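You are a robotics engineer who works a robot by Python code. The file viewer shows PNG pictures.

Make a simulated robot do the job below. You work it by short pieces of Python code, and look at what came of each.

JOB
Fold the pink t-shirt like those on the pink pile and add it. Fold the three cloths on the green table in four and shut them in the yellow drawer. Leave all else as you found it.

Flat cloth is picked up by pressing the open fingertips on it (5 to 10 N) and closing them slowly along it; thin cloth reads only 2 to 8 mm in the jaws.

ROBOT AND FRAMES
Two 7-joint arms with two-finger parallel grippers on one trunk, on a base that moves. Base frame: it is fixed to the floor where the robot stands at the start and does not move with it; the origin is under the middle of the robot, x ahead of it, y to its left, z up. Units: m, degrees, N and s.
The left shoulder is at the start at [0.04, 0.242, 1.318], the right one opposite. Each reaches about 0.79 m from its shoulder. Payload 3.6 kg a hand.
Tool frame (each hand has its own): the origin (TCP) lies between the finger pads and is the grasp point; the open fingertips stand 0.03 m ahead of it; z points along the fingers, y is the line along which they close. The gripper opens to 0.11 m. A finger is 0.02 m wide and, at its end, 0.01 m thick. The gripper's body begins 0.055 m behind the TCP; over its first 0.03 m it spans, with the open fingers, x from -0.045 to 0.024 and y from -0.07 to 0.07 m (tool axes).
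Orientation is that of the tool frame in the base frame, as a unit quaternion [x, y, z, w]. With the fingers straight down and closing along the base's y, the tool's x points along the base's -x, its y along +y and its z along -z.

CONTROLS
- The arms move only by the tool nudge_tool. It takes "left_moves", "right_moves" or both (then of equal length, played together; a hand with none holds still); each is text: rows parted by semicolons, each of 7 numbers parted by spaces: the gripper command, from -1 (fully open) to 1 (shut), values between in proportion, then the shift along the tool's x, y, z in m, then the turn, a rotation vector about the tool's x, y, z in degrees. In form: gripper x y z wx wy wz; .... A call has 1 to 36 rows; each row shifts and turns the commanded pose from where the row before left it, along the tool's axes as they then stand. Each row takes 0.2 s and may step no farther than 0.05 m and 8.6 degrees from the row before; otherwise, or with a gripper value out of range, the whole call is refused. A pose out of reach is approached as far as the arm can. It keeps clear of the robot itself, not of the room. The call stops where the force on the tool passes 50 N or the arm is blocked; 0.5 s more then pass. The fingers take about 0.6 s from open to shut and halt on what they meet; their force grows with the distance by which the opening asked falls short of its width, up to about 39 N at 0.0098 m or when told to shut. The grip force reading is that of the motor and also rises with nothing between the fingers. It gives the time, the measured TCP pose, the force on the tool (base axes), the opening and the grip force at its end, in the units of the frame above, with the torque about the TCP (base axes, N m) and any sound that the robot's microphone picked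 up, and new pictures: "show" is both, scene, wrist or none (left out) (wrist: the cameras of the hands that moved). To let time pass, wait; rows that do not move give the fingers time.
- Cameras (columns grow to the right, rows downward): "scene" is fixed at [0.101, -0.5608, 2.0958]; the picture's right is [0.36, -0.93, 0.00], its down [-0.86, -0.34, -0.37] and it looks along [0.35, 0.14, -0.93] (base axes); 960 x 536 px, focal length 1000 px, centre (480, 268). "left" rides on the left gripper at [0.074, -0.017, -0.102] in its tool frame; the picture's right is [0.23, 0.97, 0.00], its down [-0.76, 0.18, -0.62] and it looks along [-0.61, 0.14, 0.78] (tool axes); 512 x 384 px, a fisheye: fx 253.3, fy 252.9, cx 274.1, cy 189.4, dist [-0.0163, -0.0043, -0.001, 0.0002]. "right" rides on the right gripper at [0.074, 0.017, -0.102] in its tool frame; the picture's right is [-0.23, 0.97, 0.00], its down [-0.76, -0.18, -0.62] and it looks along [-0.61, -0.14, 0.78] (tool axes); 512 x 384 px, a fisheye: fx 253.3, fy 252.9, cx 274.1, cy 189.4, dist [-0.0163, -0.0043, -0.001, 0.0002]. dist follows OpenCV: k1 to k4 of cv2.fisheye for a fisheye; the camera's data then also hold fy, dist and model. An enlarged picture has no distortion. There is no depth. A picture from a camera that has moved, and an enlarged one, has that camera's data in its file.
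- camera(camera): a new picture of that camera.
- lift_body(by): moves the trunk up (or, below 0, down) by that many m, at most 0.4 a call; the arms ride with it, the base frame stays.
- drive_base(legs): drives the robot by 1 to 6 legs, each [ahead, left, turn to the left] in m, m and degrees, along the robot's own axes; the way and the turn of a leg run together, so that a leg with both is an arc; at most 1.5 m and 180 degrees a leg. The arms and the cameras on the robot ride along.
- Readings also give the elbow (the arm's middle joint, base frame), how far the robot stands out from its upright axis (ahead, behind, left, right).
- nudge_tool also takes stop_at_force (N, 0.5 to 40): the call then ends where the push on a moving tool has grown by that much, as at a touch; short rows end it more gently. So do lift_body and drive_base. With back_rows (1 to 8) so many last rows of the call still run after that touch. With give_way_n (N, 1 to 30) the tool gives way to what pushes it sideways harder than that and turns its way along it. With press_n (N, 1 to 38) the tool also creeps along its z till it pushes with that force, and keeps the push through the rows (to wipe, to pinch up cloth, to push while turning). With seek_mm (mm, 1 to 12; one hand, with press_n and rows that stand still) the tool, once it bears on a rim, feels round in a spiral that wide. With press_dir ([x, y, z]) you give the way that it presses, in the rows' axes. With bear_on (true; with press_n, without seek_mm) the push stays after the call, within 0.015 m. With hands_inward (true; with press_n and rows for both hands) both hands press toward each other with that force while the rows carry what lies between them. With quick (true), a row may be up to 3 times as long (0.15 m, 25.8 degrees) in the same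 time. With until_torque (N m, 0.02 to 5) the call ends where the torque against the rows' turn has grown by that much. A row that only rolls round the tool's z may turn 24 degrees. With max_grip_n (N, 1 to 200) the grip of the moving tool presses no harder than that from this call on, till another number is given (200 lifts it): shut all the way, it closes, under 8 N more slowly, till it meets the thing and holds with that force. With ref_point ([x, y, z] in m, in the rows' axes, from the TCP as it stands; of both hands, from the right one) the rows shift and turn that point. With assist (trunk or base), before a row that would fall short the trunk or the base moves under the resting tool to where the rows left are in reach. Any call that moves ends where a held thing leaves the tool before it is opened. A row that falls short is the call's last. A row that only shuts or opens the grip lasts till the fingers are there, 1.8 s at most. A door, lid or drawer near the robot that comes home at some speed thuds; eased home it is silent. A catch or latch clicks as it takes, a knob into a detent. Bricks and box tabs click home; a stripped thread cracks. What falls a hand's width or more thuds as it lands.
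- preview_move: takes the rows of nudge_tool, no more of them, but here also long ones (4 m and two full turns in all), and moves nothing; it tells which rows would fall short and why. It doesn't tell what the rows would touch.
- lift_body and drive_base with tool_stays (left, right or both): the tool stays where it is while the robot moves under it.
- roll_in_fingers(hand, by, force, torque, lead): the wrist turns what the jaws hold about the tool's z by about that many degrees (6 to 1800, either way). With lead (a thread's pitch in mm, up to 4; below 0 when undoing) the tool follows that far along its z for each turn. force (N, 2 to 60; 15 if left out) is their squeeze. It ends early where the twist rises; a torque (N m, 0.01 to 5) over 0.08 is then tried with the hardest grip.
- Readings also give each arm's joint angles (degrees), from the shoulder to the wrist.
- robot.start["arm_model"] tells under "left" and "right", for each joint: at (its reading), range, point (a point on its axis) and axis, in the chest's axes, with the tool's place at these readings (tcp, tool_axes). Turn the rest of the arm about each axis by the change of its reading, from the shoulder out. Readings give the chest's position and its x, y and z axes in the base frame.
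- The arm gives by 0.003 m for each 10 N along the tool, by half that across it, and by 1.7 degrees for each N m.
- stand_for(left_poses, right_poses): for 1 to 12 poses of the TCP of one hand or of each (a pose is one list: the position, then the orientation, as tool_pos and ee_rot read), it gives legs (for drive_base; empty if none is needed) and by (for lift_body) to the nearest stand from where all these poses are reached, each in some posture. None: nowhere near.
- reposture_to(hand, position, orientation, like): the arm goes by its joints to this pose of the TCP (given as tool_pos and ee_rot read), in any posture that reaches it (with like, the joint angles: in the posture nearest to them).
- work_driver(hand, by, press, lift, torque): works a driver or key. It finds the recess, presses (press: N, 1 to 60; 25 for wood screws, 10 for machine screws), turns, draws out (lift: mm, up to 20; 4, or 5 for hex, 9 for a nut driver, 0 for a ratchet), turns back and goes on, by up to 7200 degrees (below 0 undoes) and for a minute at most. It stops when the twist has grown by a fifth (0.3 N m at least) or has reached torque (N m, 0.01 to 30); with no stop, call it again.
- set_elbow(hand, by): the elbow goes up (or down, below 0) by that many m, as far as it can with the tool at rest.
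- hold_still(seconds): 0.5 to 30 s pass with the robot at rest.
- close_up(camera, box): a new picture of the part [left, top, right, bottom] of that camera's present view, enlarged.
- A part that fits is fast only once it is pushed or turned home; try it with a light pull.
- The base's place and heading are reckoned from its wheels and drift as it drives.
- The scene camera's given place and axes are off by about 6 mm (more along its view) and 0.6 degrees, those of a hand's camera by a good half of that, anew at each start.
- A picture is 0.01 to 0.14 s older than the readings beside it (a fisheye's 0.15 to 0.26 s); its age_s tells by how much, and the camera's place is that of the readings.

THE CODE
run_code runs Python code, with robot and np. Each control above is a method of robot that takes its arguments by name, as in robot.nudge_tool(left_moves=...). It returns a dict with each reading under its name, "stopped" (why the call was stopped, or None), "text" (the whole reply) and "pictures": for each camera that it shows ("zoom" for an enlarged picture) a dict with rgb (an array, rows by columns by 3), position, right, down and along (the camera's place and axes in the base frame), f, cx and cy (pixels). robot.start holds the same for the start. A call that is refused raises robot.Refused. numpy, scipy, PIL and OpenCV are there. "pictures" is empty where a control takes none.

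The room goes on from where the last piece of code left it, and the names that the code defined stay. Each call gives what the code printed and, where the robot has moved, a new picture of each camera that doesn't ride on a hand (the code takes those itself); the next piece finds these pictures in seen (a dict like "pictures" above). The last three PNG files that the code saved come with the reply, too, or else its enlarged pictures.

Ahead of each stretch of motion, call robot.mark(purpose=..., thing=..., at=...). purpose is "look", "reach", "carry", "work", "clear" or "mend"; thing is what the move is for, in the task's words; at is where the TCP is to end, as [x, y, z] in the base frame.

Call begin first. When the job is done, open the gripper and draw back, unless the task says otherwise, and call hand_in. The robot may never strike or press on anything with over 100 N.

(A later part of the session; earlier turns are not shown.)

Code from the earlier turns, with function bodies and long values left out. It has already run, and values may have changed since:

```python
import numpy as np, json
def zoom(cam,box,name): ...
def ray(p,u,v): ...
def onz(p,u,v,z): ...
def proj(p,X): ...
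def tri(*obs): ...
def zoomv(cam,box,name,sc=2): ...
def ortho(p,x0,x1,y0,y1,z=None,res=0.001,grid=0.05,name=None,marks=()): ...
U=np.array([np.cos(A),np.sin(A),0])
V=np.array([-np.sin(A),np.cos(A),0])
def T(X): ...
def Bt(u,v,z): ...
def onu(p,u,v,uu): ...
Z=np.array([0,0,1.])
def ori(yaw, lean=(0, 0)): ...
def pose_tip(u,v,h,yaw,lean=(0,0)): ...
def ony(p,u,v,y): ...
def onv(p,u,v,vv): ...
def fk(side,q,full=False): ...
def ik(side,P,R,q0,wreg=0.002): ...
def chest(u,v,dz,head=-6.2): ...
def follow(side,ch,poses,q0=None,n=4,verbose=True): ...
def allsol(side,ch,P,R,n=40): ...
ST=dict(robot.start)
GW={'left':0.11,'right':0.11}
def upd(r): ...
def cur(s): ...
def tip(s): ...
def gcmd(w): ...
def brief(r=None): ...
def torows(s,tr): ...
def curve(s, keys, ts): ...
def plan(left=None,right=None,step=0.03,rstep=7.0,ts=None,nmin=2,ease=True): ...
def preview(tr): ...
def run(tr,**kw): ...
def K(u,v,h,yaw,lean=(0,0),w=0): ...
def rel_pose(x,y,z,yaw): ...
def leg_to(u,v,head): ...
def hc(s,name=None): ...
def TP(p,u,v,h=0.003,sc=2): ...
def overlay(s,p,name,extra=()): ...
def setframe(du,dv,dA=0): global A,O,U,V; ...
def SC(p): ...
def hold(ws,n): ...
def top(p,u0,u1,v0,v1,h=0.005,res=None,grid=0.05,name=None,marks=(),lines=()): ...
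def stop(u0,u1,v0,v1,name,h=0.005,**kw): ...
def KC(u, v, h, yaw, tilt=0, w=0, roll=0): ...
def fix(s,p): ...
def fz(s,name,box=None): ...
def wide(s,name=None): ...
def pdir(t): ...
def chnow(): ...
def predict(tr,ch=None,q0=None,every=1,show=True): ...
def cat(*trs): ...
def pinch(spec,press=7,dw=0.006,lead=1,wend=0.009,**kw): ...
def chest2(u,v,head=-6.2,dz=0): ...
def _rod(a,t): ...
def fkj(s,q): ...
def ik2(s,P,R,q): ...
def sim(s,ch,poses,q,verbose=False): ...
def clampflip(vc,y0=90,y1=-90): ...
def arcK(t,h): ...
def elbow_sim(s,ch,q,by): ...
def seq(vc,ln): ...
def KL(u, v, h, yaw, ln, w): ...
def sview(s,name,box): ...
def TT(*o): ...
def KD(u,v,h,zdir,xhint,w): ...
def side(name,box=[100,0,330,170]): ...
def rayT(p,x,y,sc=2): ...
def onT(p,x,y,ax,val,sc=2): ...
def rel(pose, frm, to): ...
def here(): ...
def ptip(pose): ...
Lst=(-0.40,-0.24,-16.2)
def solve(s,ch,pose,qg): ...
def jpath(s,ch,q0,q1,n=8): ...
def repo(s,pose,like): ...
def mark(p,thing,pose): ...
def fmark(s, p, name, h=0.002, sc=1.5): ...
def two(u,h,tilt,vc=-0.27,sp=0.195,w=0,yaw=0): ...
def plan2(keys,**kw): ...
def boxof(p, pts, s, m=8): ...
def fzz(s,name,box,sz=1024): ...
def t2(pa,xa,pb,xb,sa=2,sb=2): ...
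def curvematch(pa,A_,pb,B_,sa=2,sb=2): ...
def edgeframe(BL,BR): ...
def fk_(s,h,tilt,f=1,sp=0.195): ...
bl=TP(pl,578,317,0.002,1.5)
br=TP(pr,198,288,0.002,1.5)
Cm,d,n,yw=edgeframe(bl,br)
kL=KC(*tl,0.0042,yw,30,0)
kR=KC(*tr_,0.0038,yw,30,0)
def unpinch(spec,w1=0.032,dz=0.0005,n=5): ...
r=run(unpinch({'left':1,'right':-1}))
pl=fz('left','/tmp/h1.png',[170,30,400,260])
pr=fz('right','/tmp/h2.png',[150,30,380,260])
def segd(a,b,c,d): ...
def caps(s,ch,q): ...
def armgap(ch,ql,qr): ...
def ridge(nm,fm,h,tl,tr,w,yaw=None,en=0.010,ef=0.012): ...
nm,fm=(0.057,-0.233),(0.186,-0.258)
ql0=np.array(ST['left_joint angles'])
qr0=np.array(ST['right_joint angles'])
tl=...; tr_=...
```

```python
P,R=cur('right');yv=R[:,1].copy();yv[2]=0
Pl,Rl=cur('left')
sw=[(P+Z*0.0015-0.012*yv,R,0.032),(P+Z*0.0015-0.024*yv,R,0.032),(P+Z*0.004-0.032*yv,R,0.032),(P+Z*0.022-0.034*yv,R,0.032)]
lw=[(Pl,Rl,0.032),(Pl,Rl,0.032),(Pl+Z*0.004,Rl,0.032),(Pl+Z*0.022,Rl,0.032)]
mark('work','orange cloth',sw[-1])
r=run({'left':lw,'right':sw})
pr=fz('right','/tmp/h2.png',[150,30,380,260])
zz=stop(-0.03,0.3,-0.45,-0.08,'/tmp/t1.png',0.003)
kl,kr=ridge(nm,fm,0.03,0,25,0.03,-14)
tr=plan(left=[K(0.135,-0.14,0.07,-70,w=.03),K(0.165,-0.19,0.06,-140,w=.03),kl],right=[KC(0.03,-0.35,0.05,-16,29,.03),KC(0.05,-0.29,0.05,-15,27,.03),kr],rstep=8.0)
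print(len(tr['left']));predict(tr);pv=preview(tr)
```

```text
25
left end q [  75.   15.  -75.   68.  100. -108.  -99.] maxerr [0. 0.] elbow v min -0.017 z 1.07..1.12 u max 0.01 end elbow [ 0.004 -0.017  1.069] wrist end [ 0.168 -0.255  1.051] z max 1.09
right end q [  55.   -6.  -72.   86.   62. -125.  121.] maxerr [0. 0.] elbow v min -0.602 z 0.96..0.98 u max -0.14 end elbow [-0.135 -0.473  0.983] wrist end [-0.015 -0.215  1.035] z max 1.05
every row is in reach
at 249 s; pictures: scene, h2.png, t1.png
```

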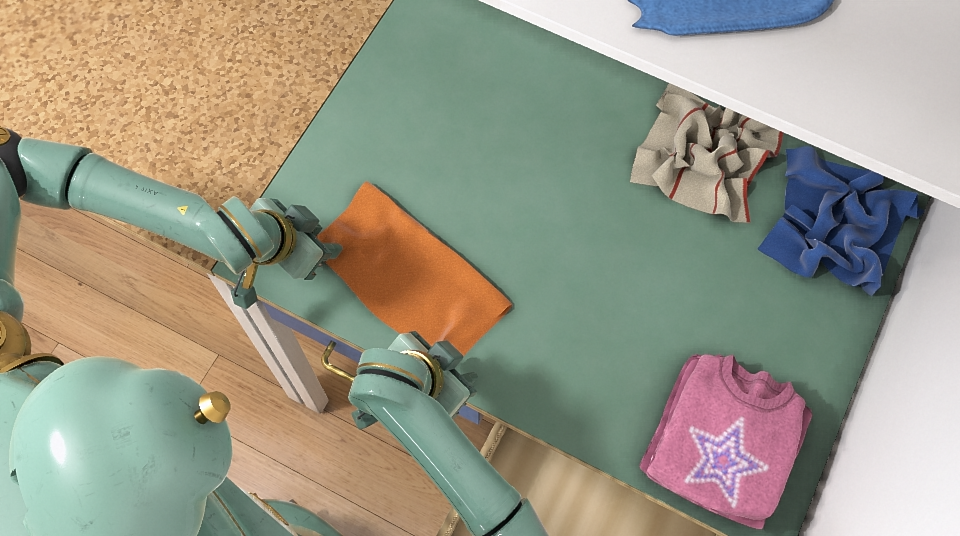

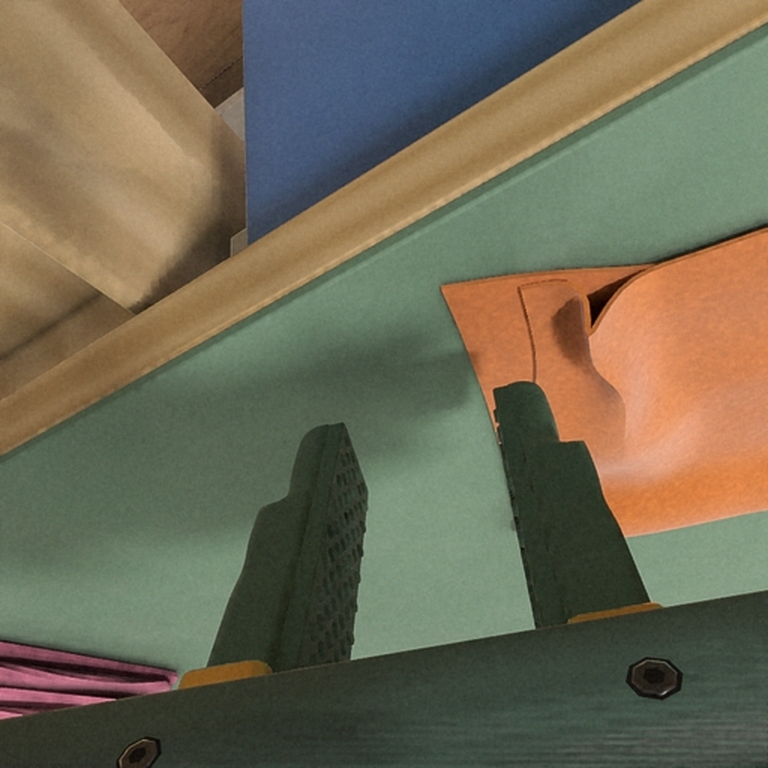

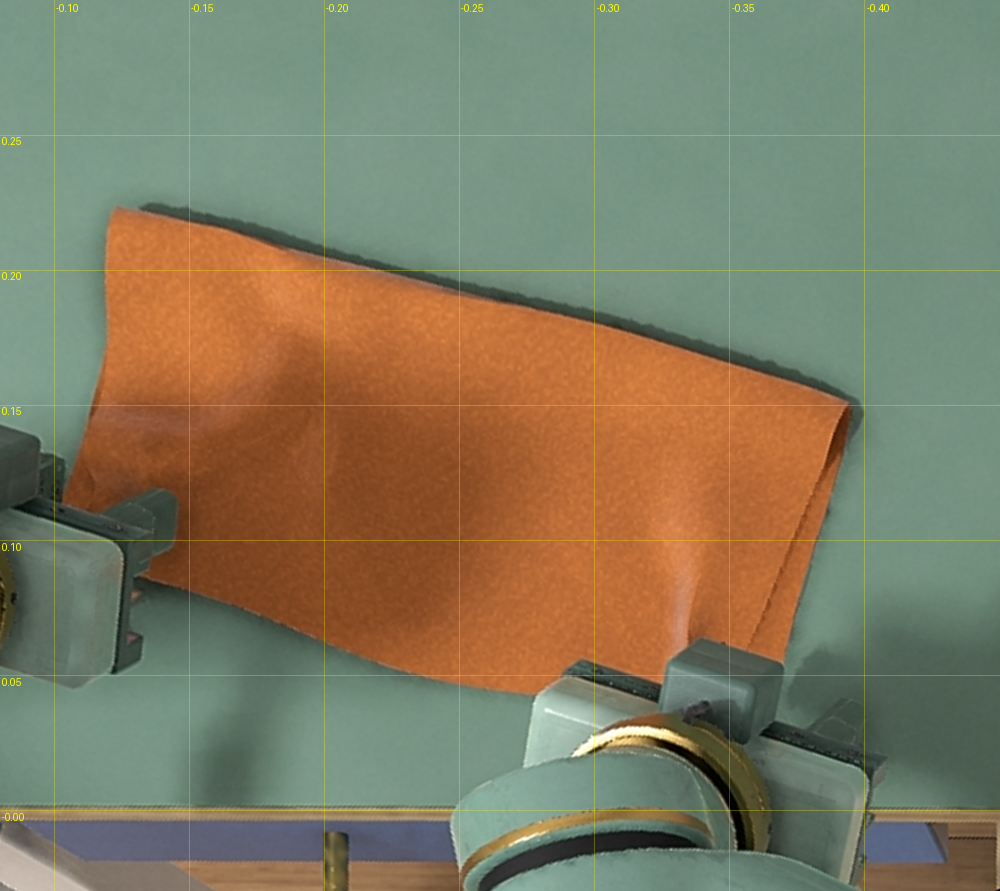

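```python
mark('reach','orange cloth',kr)
r=run(tr);brief(r)
pl=fz('left','/tmp/h1.png',[150,10,420,280]);fmark('left',pl,'/tmp/h1.png',h=0.004)
pr=fz('right','/tmp/h2.png',[130,10,400,280]);fmark('right',pr,'/tmp/h2.png',h=0.003)
zz=stop(-0.03,0.3,-0.45,-0.08,'/tmp/t1.png',0.003)
```

```text
left tip [ 0.169 -0.255  0.03 ] w 0.0294 gf 0.0 F [-0.2, 0.1, -0.3] q [74.7, 14.8, -75.0, 67.7, 100.4, -107.8, -99.5] elb [ 0.004 -0.017  1.069]
right tip [ 0.076 -0.237  0.034] w 0.0291 gf 0.0 F [0.0, -0.2, 0.7] q [54.9, -6.7, -71.9, 85.9, 61.5, -124.9, 120.7] elb [-0.137 -0.471  0.982]
t 254.1 base [0.0318, -0.2342, -16.5] chest [0.084, -0.2448, 1.1889]
at 254 s; pictures: scene, h1.png, h2.png, t1.png
```

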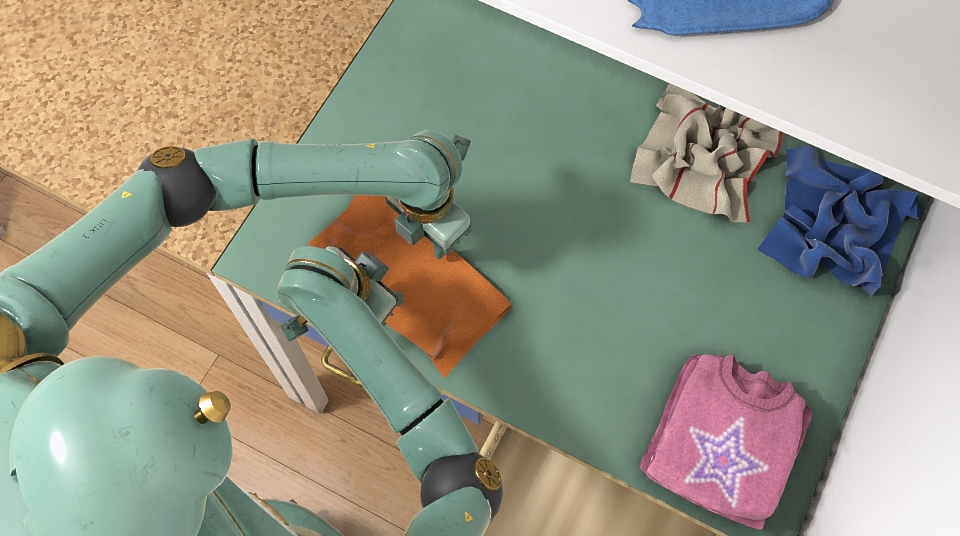

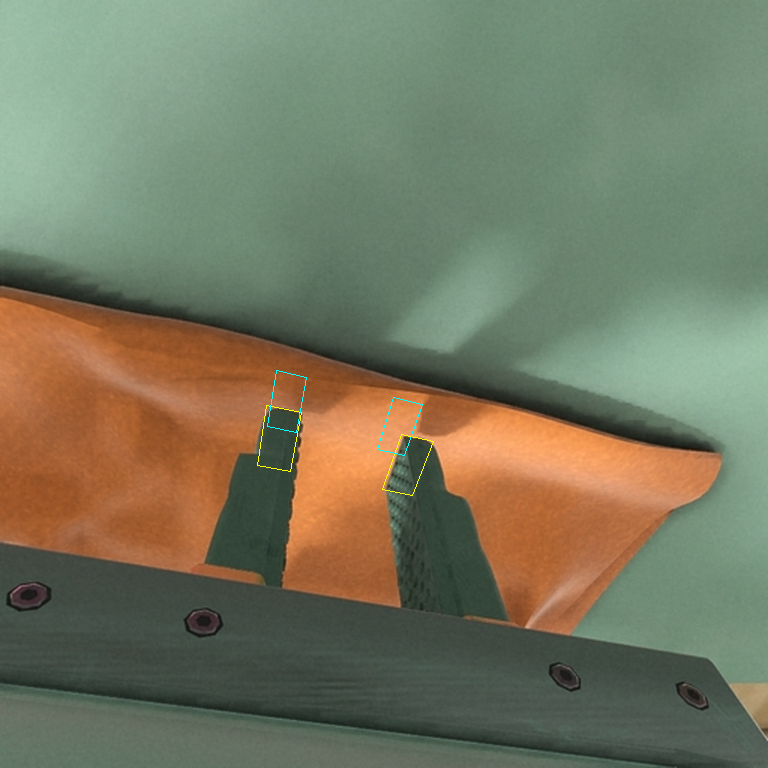

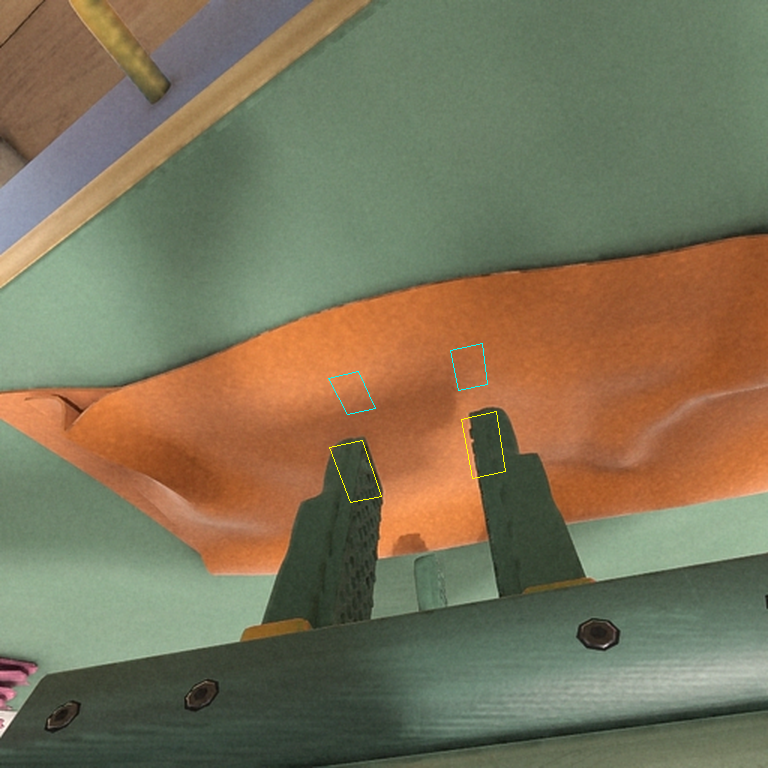

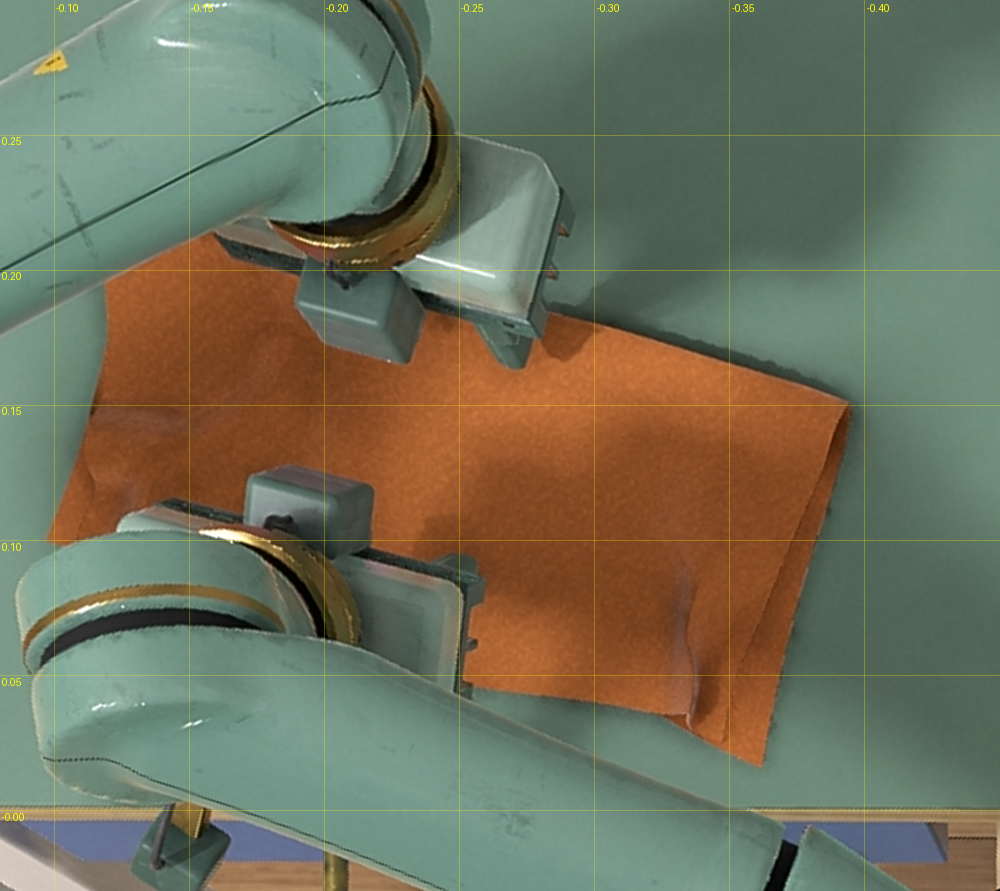

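```python
kl=KC(0.166,-0.2515,0.0055,-194,0,0.03);kr=KC(0.064,-0.2295,0.005,-14,25,0.03)
mark('reach','orange cloth',kr)
r=run(plan(left=[KC(0.166,-0.2515,0.014,-194,0,0.03),kl],right=[KC(0.064,-0.2295,0.014,-14,25,0.03),kr],step=0.015));brief(r)
r=run(hold({'left':0.03,'right':0.03},3),press_n=7,press_dir=pdir(12));print(tip('left'),tip('right'),ST['left_ft_force'],ST['right_ft_force'])
r=pinch({'left':0,'right':0},press=7,press_dir=pdir(12));brief(r)
pl=fz('left','/tmp/h1.png');pr=fz('right','/tmp/h2.png')
zz=stop(-0.03,0.3,-0.45,-0.08,'/tmp/t1.png',0.003)
```

```text
left tip [ 0.165 -0.252  0.007] w 0.0294 gf 0.0 F [-0.2, 0.1, 0.7] q [72.3, 14.8, -75.2, 66.7, 97.2, -104.8, -101.0] elb [-0.001 -0.017  1.057]
right tip [ 0.073 -0.231  0.01 ] w 0.0291 gf 0.1 F [0.2, 0.1, 1.0] q [53.7, -7.0, -74.1, 83.0, 57.7, -119.1, 118.7] elb [-0.142 -0.469  0.977]
t 255.1 base [0.0318, -0.2342, -16.5] chest [0.0837, -0.2449, 1.1889]
[ 0.165 -0.252  0.004] [ 0.073 -0.231  0.006] [-0.8, 1.5, 3.4] [-0.7, -1.3, 7.3]
left tip [ 0.166 -0.253  0.003] w 0.0022 gf 39.1 F [-0.2, 0.4, 7.4] q [71.9, 14.4, -75.1, 66.0, 96.3, -104.1, -101.5] elb [-0.002 -0.018  1.055]
right tip [ 0.074 -0.231  0.007] w 0.007 gf 24.0 F [1.0, 0.4, 7.8] q [53.5, -7.0, -74.2, 82.6, 56.6, -117.8, 118.2] elb [-0.143 -0.469  0.976]
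t 263.5 base [0.0318, -0.2342, -16.5] chest [0.0828, -0.2449, 1.189]
at 264 s; pictures: scene, h1.png, h2.png, t1.png
```

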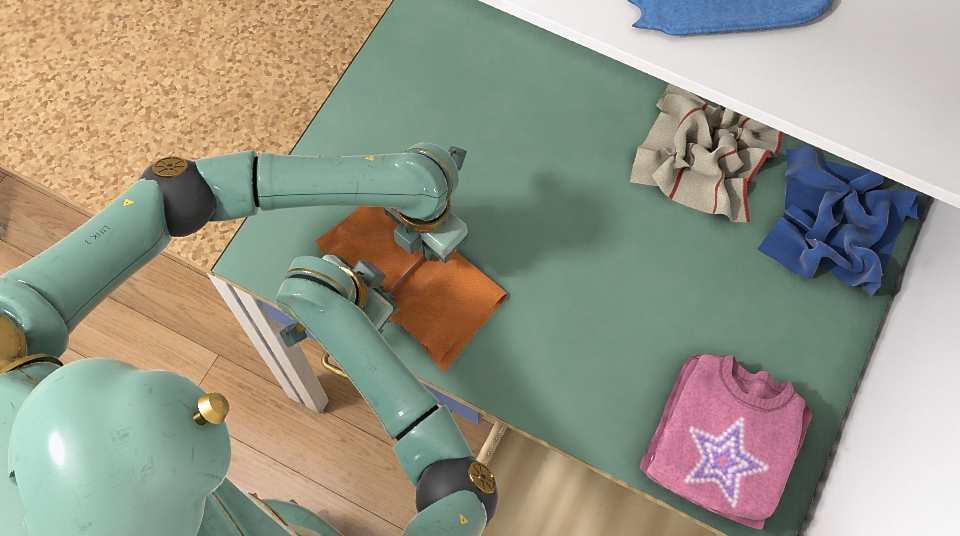

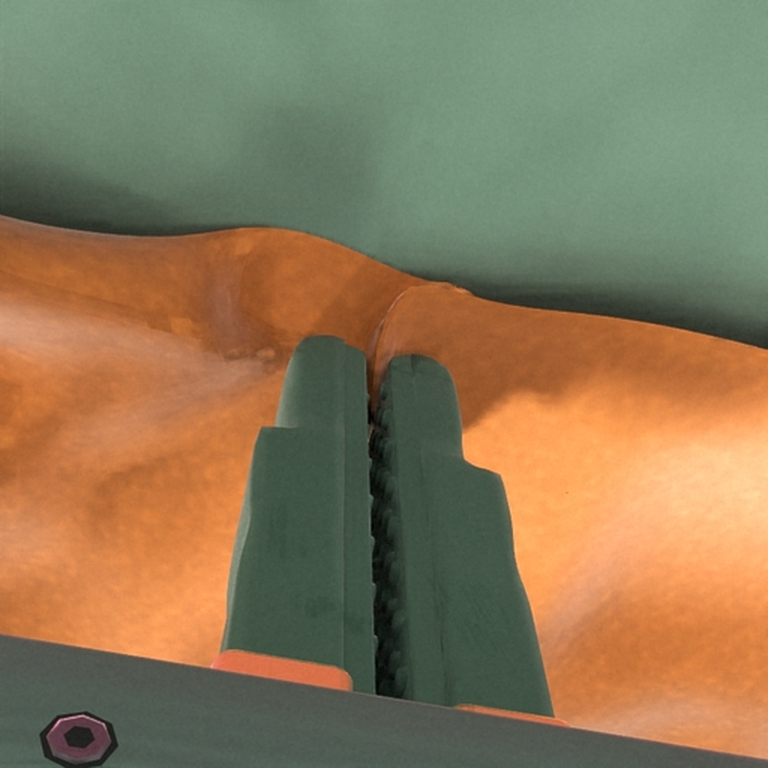

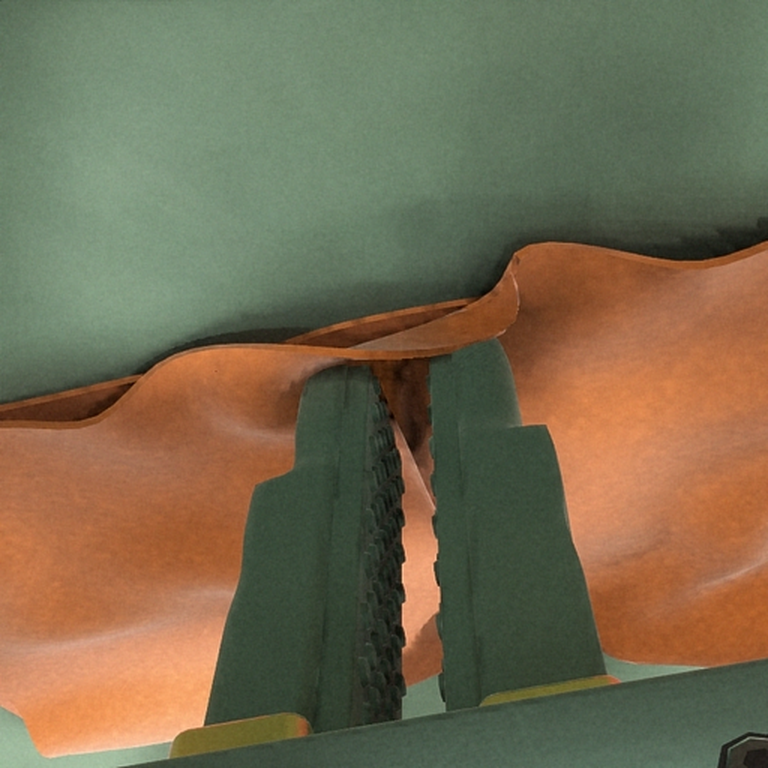

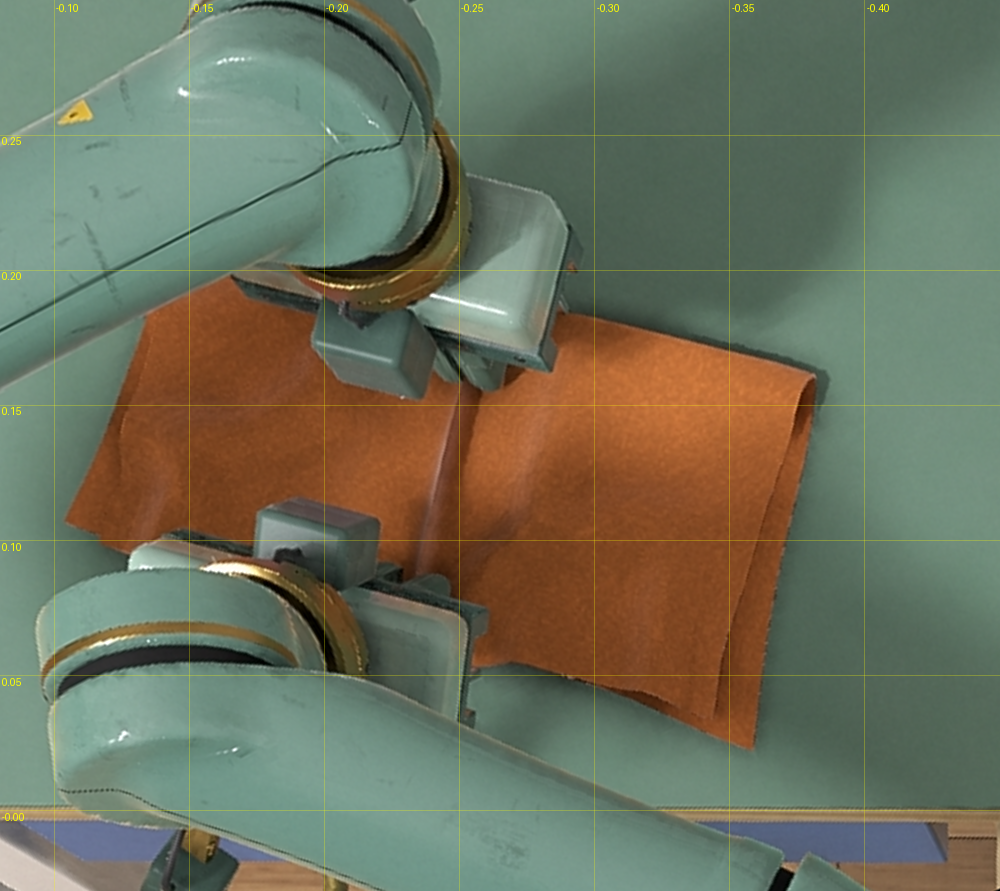

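```python
def upby(s,dz,du=0,dv=0): P,R=cur(s);return (P+Z*dz+U*du+V*dv,R,GW[s])
mark('work','orange cloth',upby('right',0.16))
r=run(plan(left=[upby('left',0.06)],right=[upby('right',0.06)],step=0.02));brief(r)
pl=fz('left','/tmp/h1.png',[130,0,440,300]);pr=fz('right','/tmp/h2.png',[110,0,420,300])
zz=stop(-0.03,0.3,-0.45,-0.08,'/tmp/t1.png',0.003)
```

```text
left tip [ 0.167 -0.253  0.061] w 0.002 gf 38.5 F [-1.1, 0.3, -0.5] q [77.3, 16.4, -74.6, 71.5, 104.7, -112.1, -94.6] elb [ 0.009 -0.009  1.084]
right tip [ 0.074 -0.232  0.064] w 0.007 gf 24.1 F [1.0, -0.6, 0.6] q [54.9, -8.6, -68.1, 88.3, 65.8, -133.0, 124.0] elb [-0.136 -0.462  0.985]
t 265.0 base [0.0318, -0.2342, -16.5] chest [0.0838, -0.2449, 1.1892]
at 265 s; pictures: scene, h1.png, h2.png, t1.png
```

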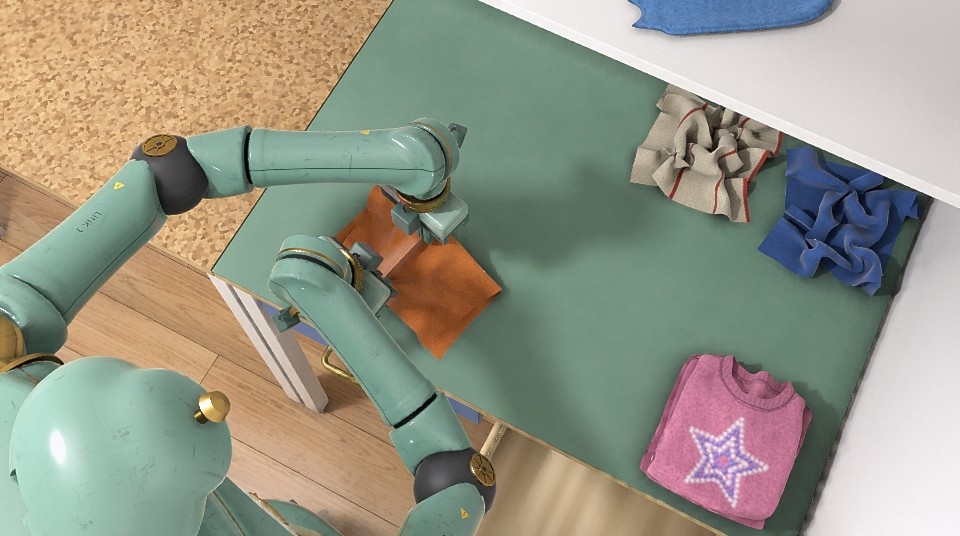

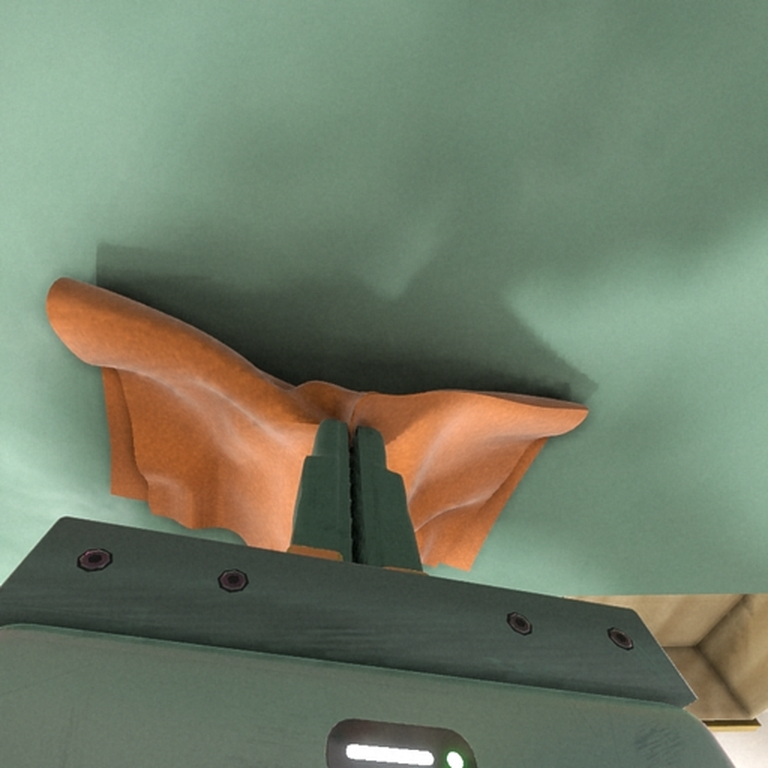

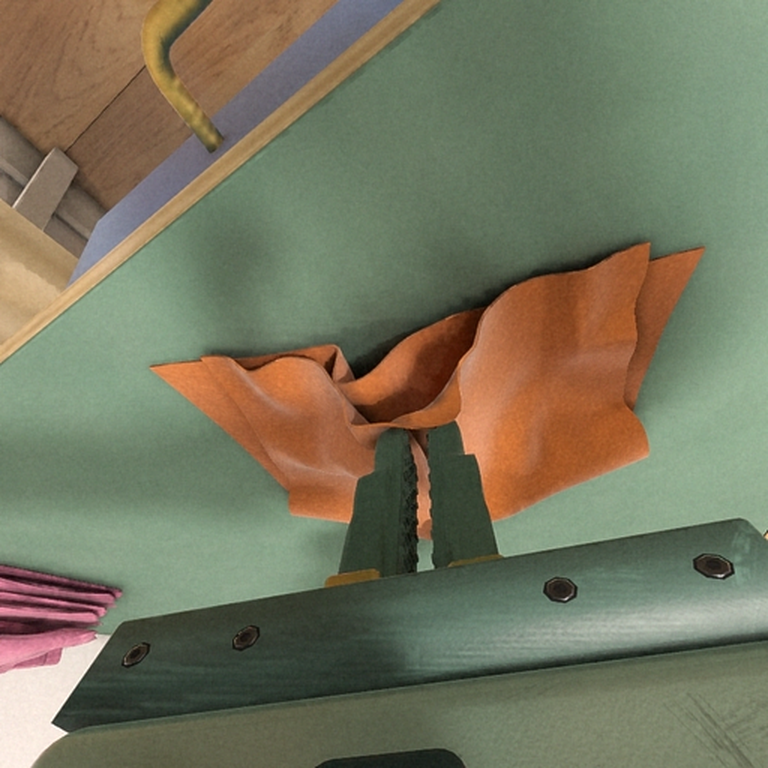

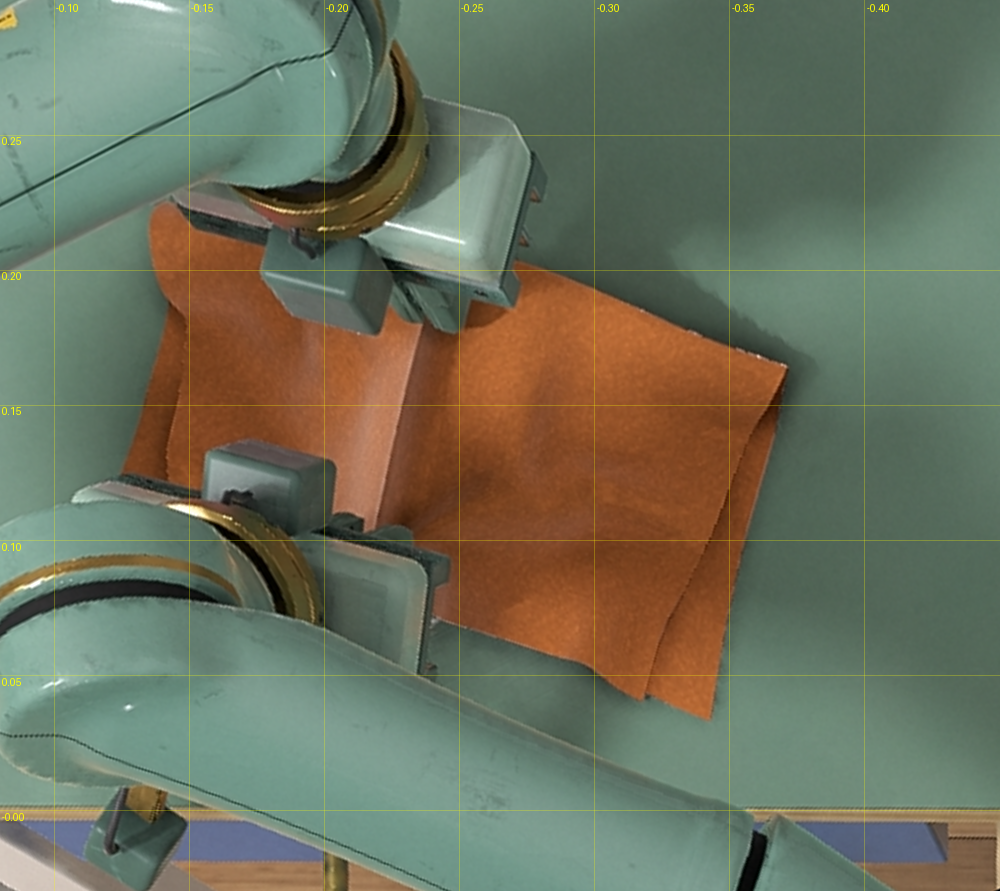

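```python
r=run(plan(left=[upby('left',0.095)],right=[upby('right',0.095)],step=0.022));brief(r)
pl=fz('left','/tmp/h1.png',[130,0,440,300]);pr=fz('right','/tmp/h2.png',[110,0,420,300])
zz=stop(-0.03,0.3,-0.45,-0.08,'/tmp/t1.png',0.003)
```

```text
left tip [ 0.166 -0.252  0.155] w 0.002 gf 38.7 F [-0.6, 0.1, -0.5] q [88.1, 18.1, -75.0, 75.8, 119.9, -122.4, -85.4] elb [ 0.022 -0.002  1.139]
right tip [ 0.074 -0.231  0.159] w 0.007 gf 23.2 F [0.2, -0.1, 0.4] q [73.0, -8.1, -70.8, 92.6, 95.5, -146.1, 143.4] elb [-0.086 -0.474  1.064]
t 266.7 base [0.0318, -0.2342, -16.5] chest [0.0837, -0.2448, 1.1886]
at 268 s; pictures: scene, h1.png, h2.png, t1.png
```

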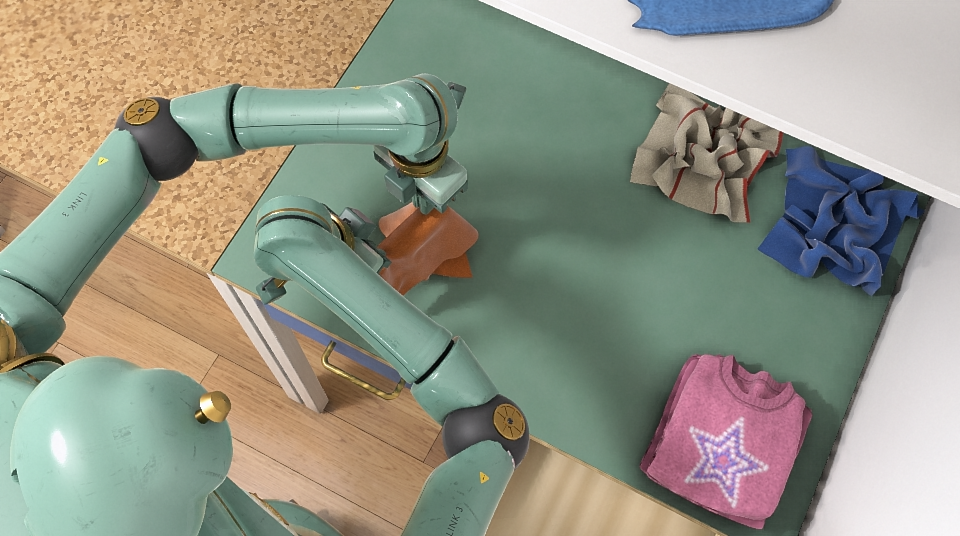

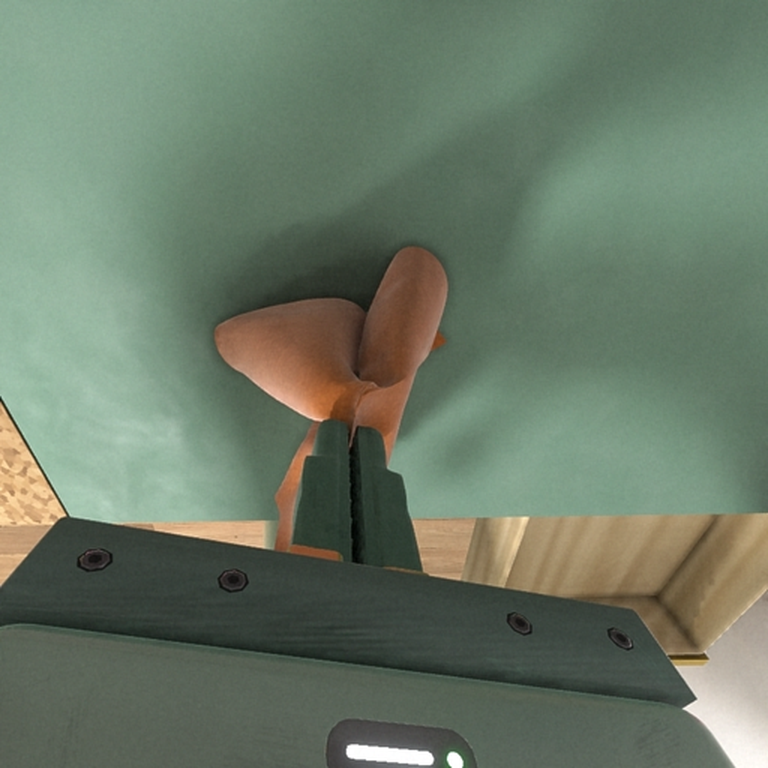

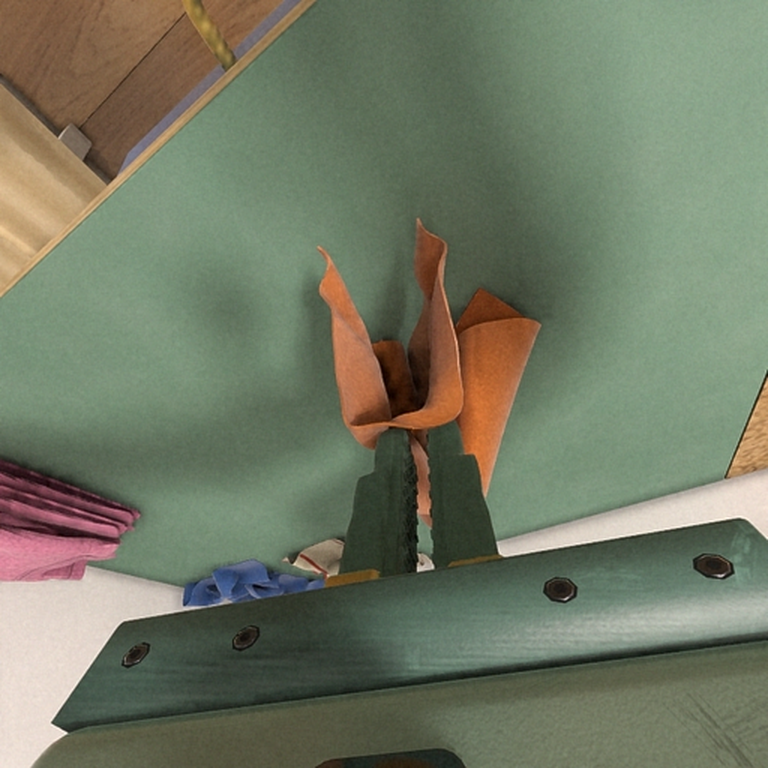

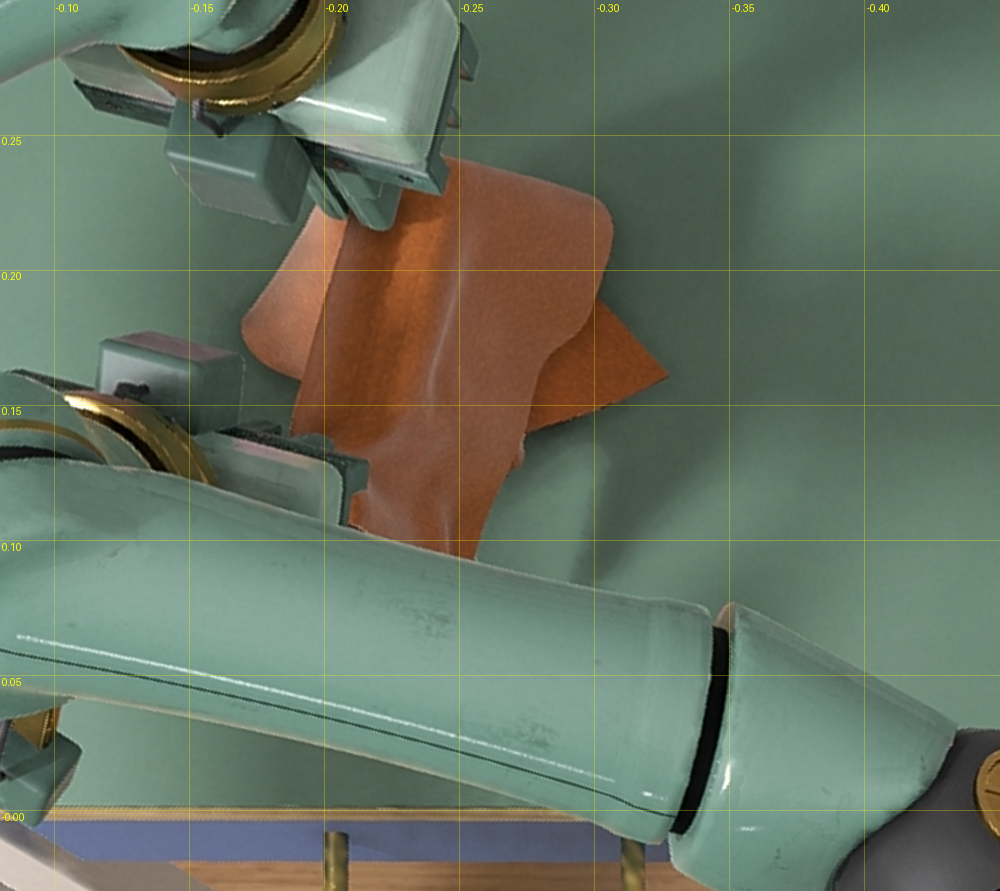

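```python
mark('mend','orange cloth',upby('right',-0.15))
tr=plan(left=[upby('left',-0.035,du=-0.002),upby('left',-0.075,du=0.002)],right=[upby('right',-0.005,du=0.002),upby('right',-0.042,du=0.008)],step=0.015)
pv=preview(tr)
if 'every row is in reach' in pv['text']:
    r=run(tr);brief(r)
    pl=fz('left','/tmp/h1.png',[130,0,440,300]);pr=fz('right','/tmp/h2.png',[110,0,420,300])
    zz=stop(-0.03,0.3,-0.45,-0.08,'/tmp/t1.png',0.003)
```

```text
every row is in reach
left tip [ 0.168 -0.253  0.08 ] w 0.002 gf 38.8 F [-1.0, 0.6, 0.3] q [79.3, 16.7, -74.2, 72.3, 107.6, -114.5, -92.8] elb [ 0.012 -0.008  1.094]
right tip [ 0.083 -0.232  0.117] w 0.007 gf 23.1 F [0.7, -0.4, 0.0] q [72.7, -6.3, -76.9, 89.4, 85.5, -131.4, 134.6] elb [-0.088 -0.482  1.059]
t 269.4 base [0.0318, -0.2342, -16.5] chest [0.0838, -0.2447, 1.1891]
at 270 s; pictures: scene, h1.png, h2.png, t1.png
```

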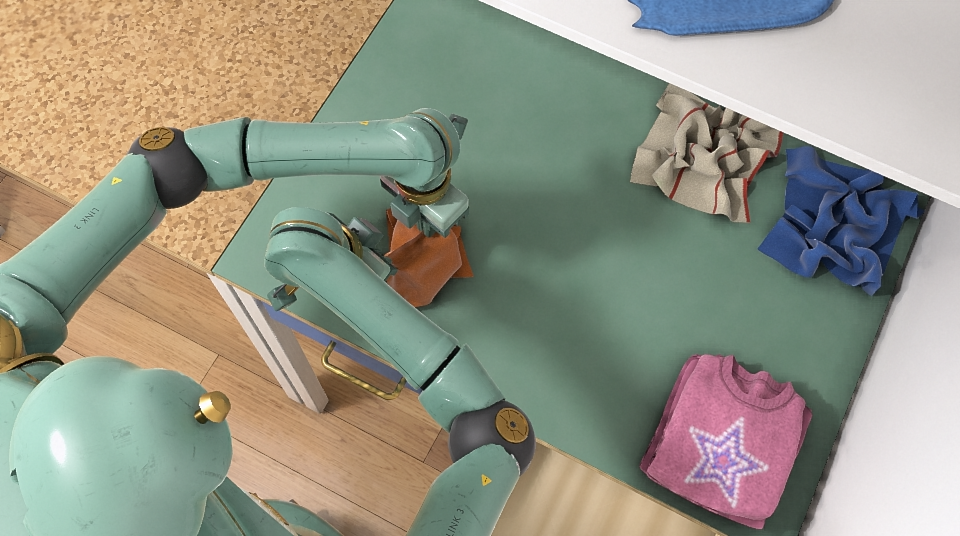

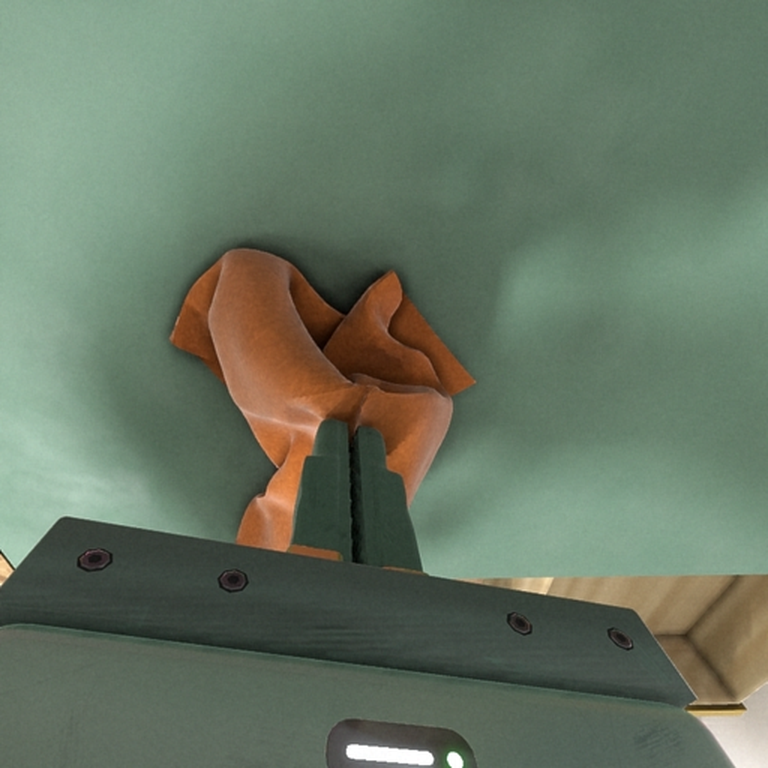

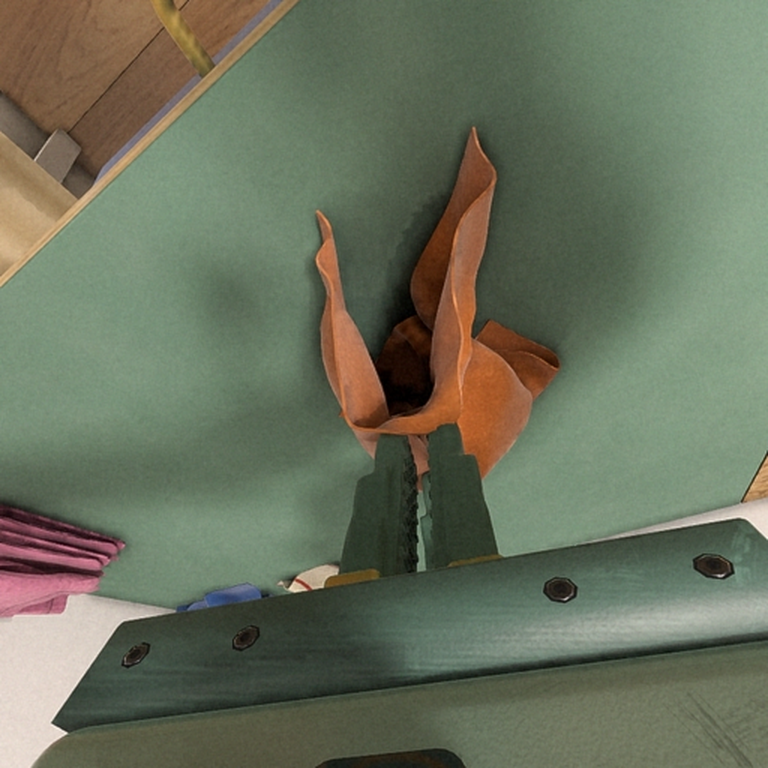

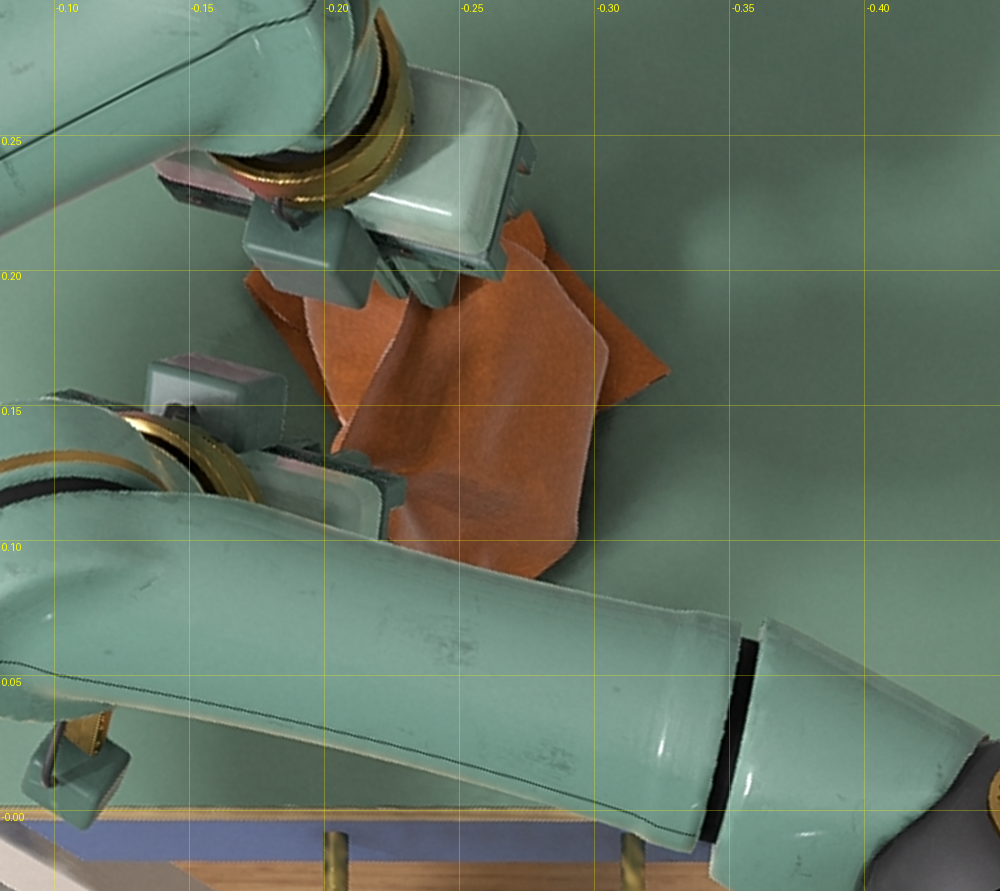

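```python
mark('mend','orange cloth',KC(0.285,-0.29,0.04,-14,38,0))
Pl,Rl=cur('left')
r=run({'left':[(Pl,Rl,0.015),(Pl,Rl,0.03),(Pl+Z*0.005,Rl,0.03)]})
kl=[K(0.17,-0.20,0.125,-170,w=.03),K(0.16,-0.10,0.12,-115,w=.03),KC(0.15,-0.085,0.085,-62,25,.03)]
P,R=cur('right')
kr=[(P+Z*0.01,R,0),KC(0.12,-0.26,0.15,-14,27,0),KC(0.21,-0.285,0.12,-14,33,0)]
tr=plan(left=kl,right=kr,rstep=8.0);predict(tr);pv=preview(tr)
if 'every row is in reach' in pv['text']:
    r=run(tr)
    tr=plan(right=[KC(0.285,-0.30,0.05,-14,38,0)]);pv=preview(tr)
    if 'every row is in reach' in pv['text']: r=run(tr)
    brief(r)
    pl=wide('left','/tmp/h1.png');pr=wide('right','/tmp/h2.png')
    zz=stop(0,0.35,-0.45,-0.08,'/tmp/t1.png',0.003)
```

```text
left end q [ 74.  61. -77. 106. 100. -71.  11.] maxerr [0. 0.] elbow v min -0.002 z 1.10..1.15 u max 0.02 end elbow [-0.078  0.207  1.119] wrist end [ 0.111 -0.011  1.09 ] z max 1.15
right end q [  78.   -6.  -74.   66.   65. -104.  103.] maxerr [0. 0.] elbow v min -0.497 z 1.06..1.09 u max -0.08 end elbow [-0.077 -0.485  1.086] wrist end [ 0.102 -0.258  1.111] z max 1.15
every row is in reach
every row is in reach
left tip [ 0.155 -0.094  0.09 ] w 0.0302 gf 0.1 F [-0.2, 0.0, -0.3] q [73.2, 60.4, -75.4, 105.9, 99.4, -72.2, 11.8] elb [-0.079  0.206  1.117]
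right tip [ 0.293 -0.302  0.057] w 0.007 gf 22.9 F [-0.2, 0.2, 0.9] q [78.0, -20.7, -78.2, 23.6, 50.3, -67.0, 79.2] elb [-0.088 -0.406  1.094]
t 277.1 base [0.0318, -0.2342, -16.5] chest [0.0838, -0.2448, 1.1891]
at 277 s; pictures: scene, h1.png, h2.png, t1.png
```

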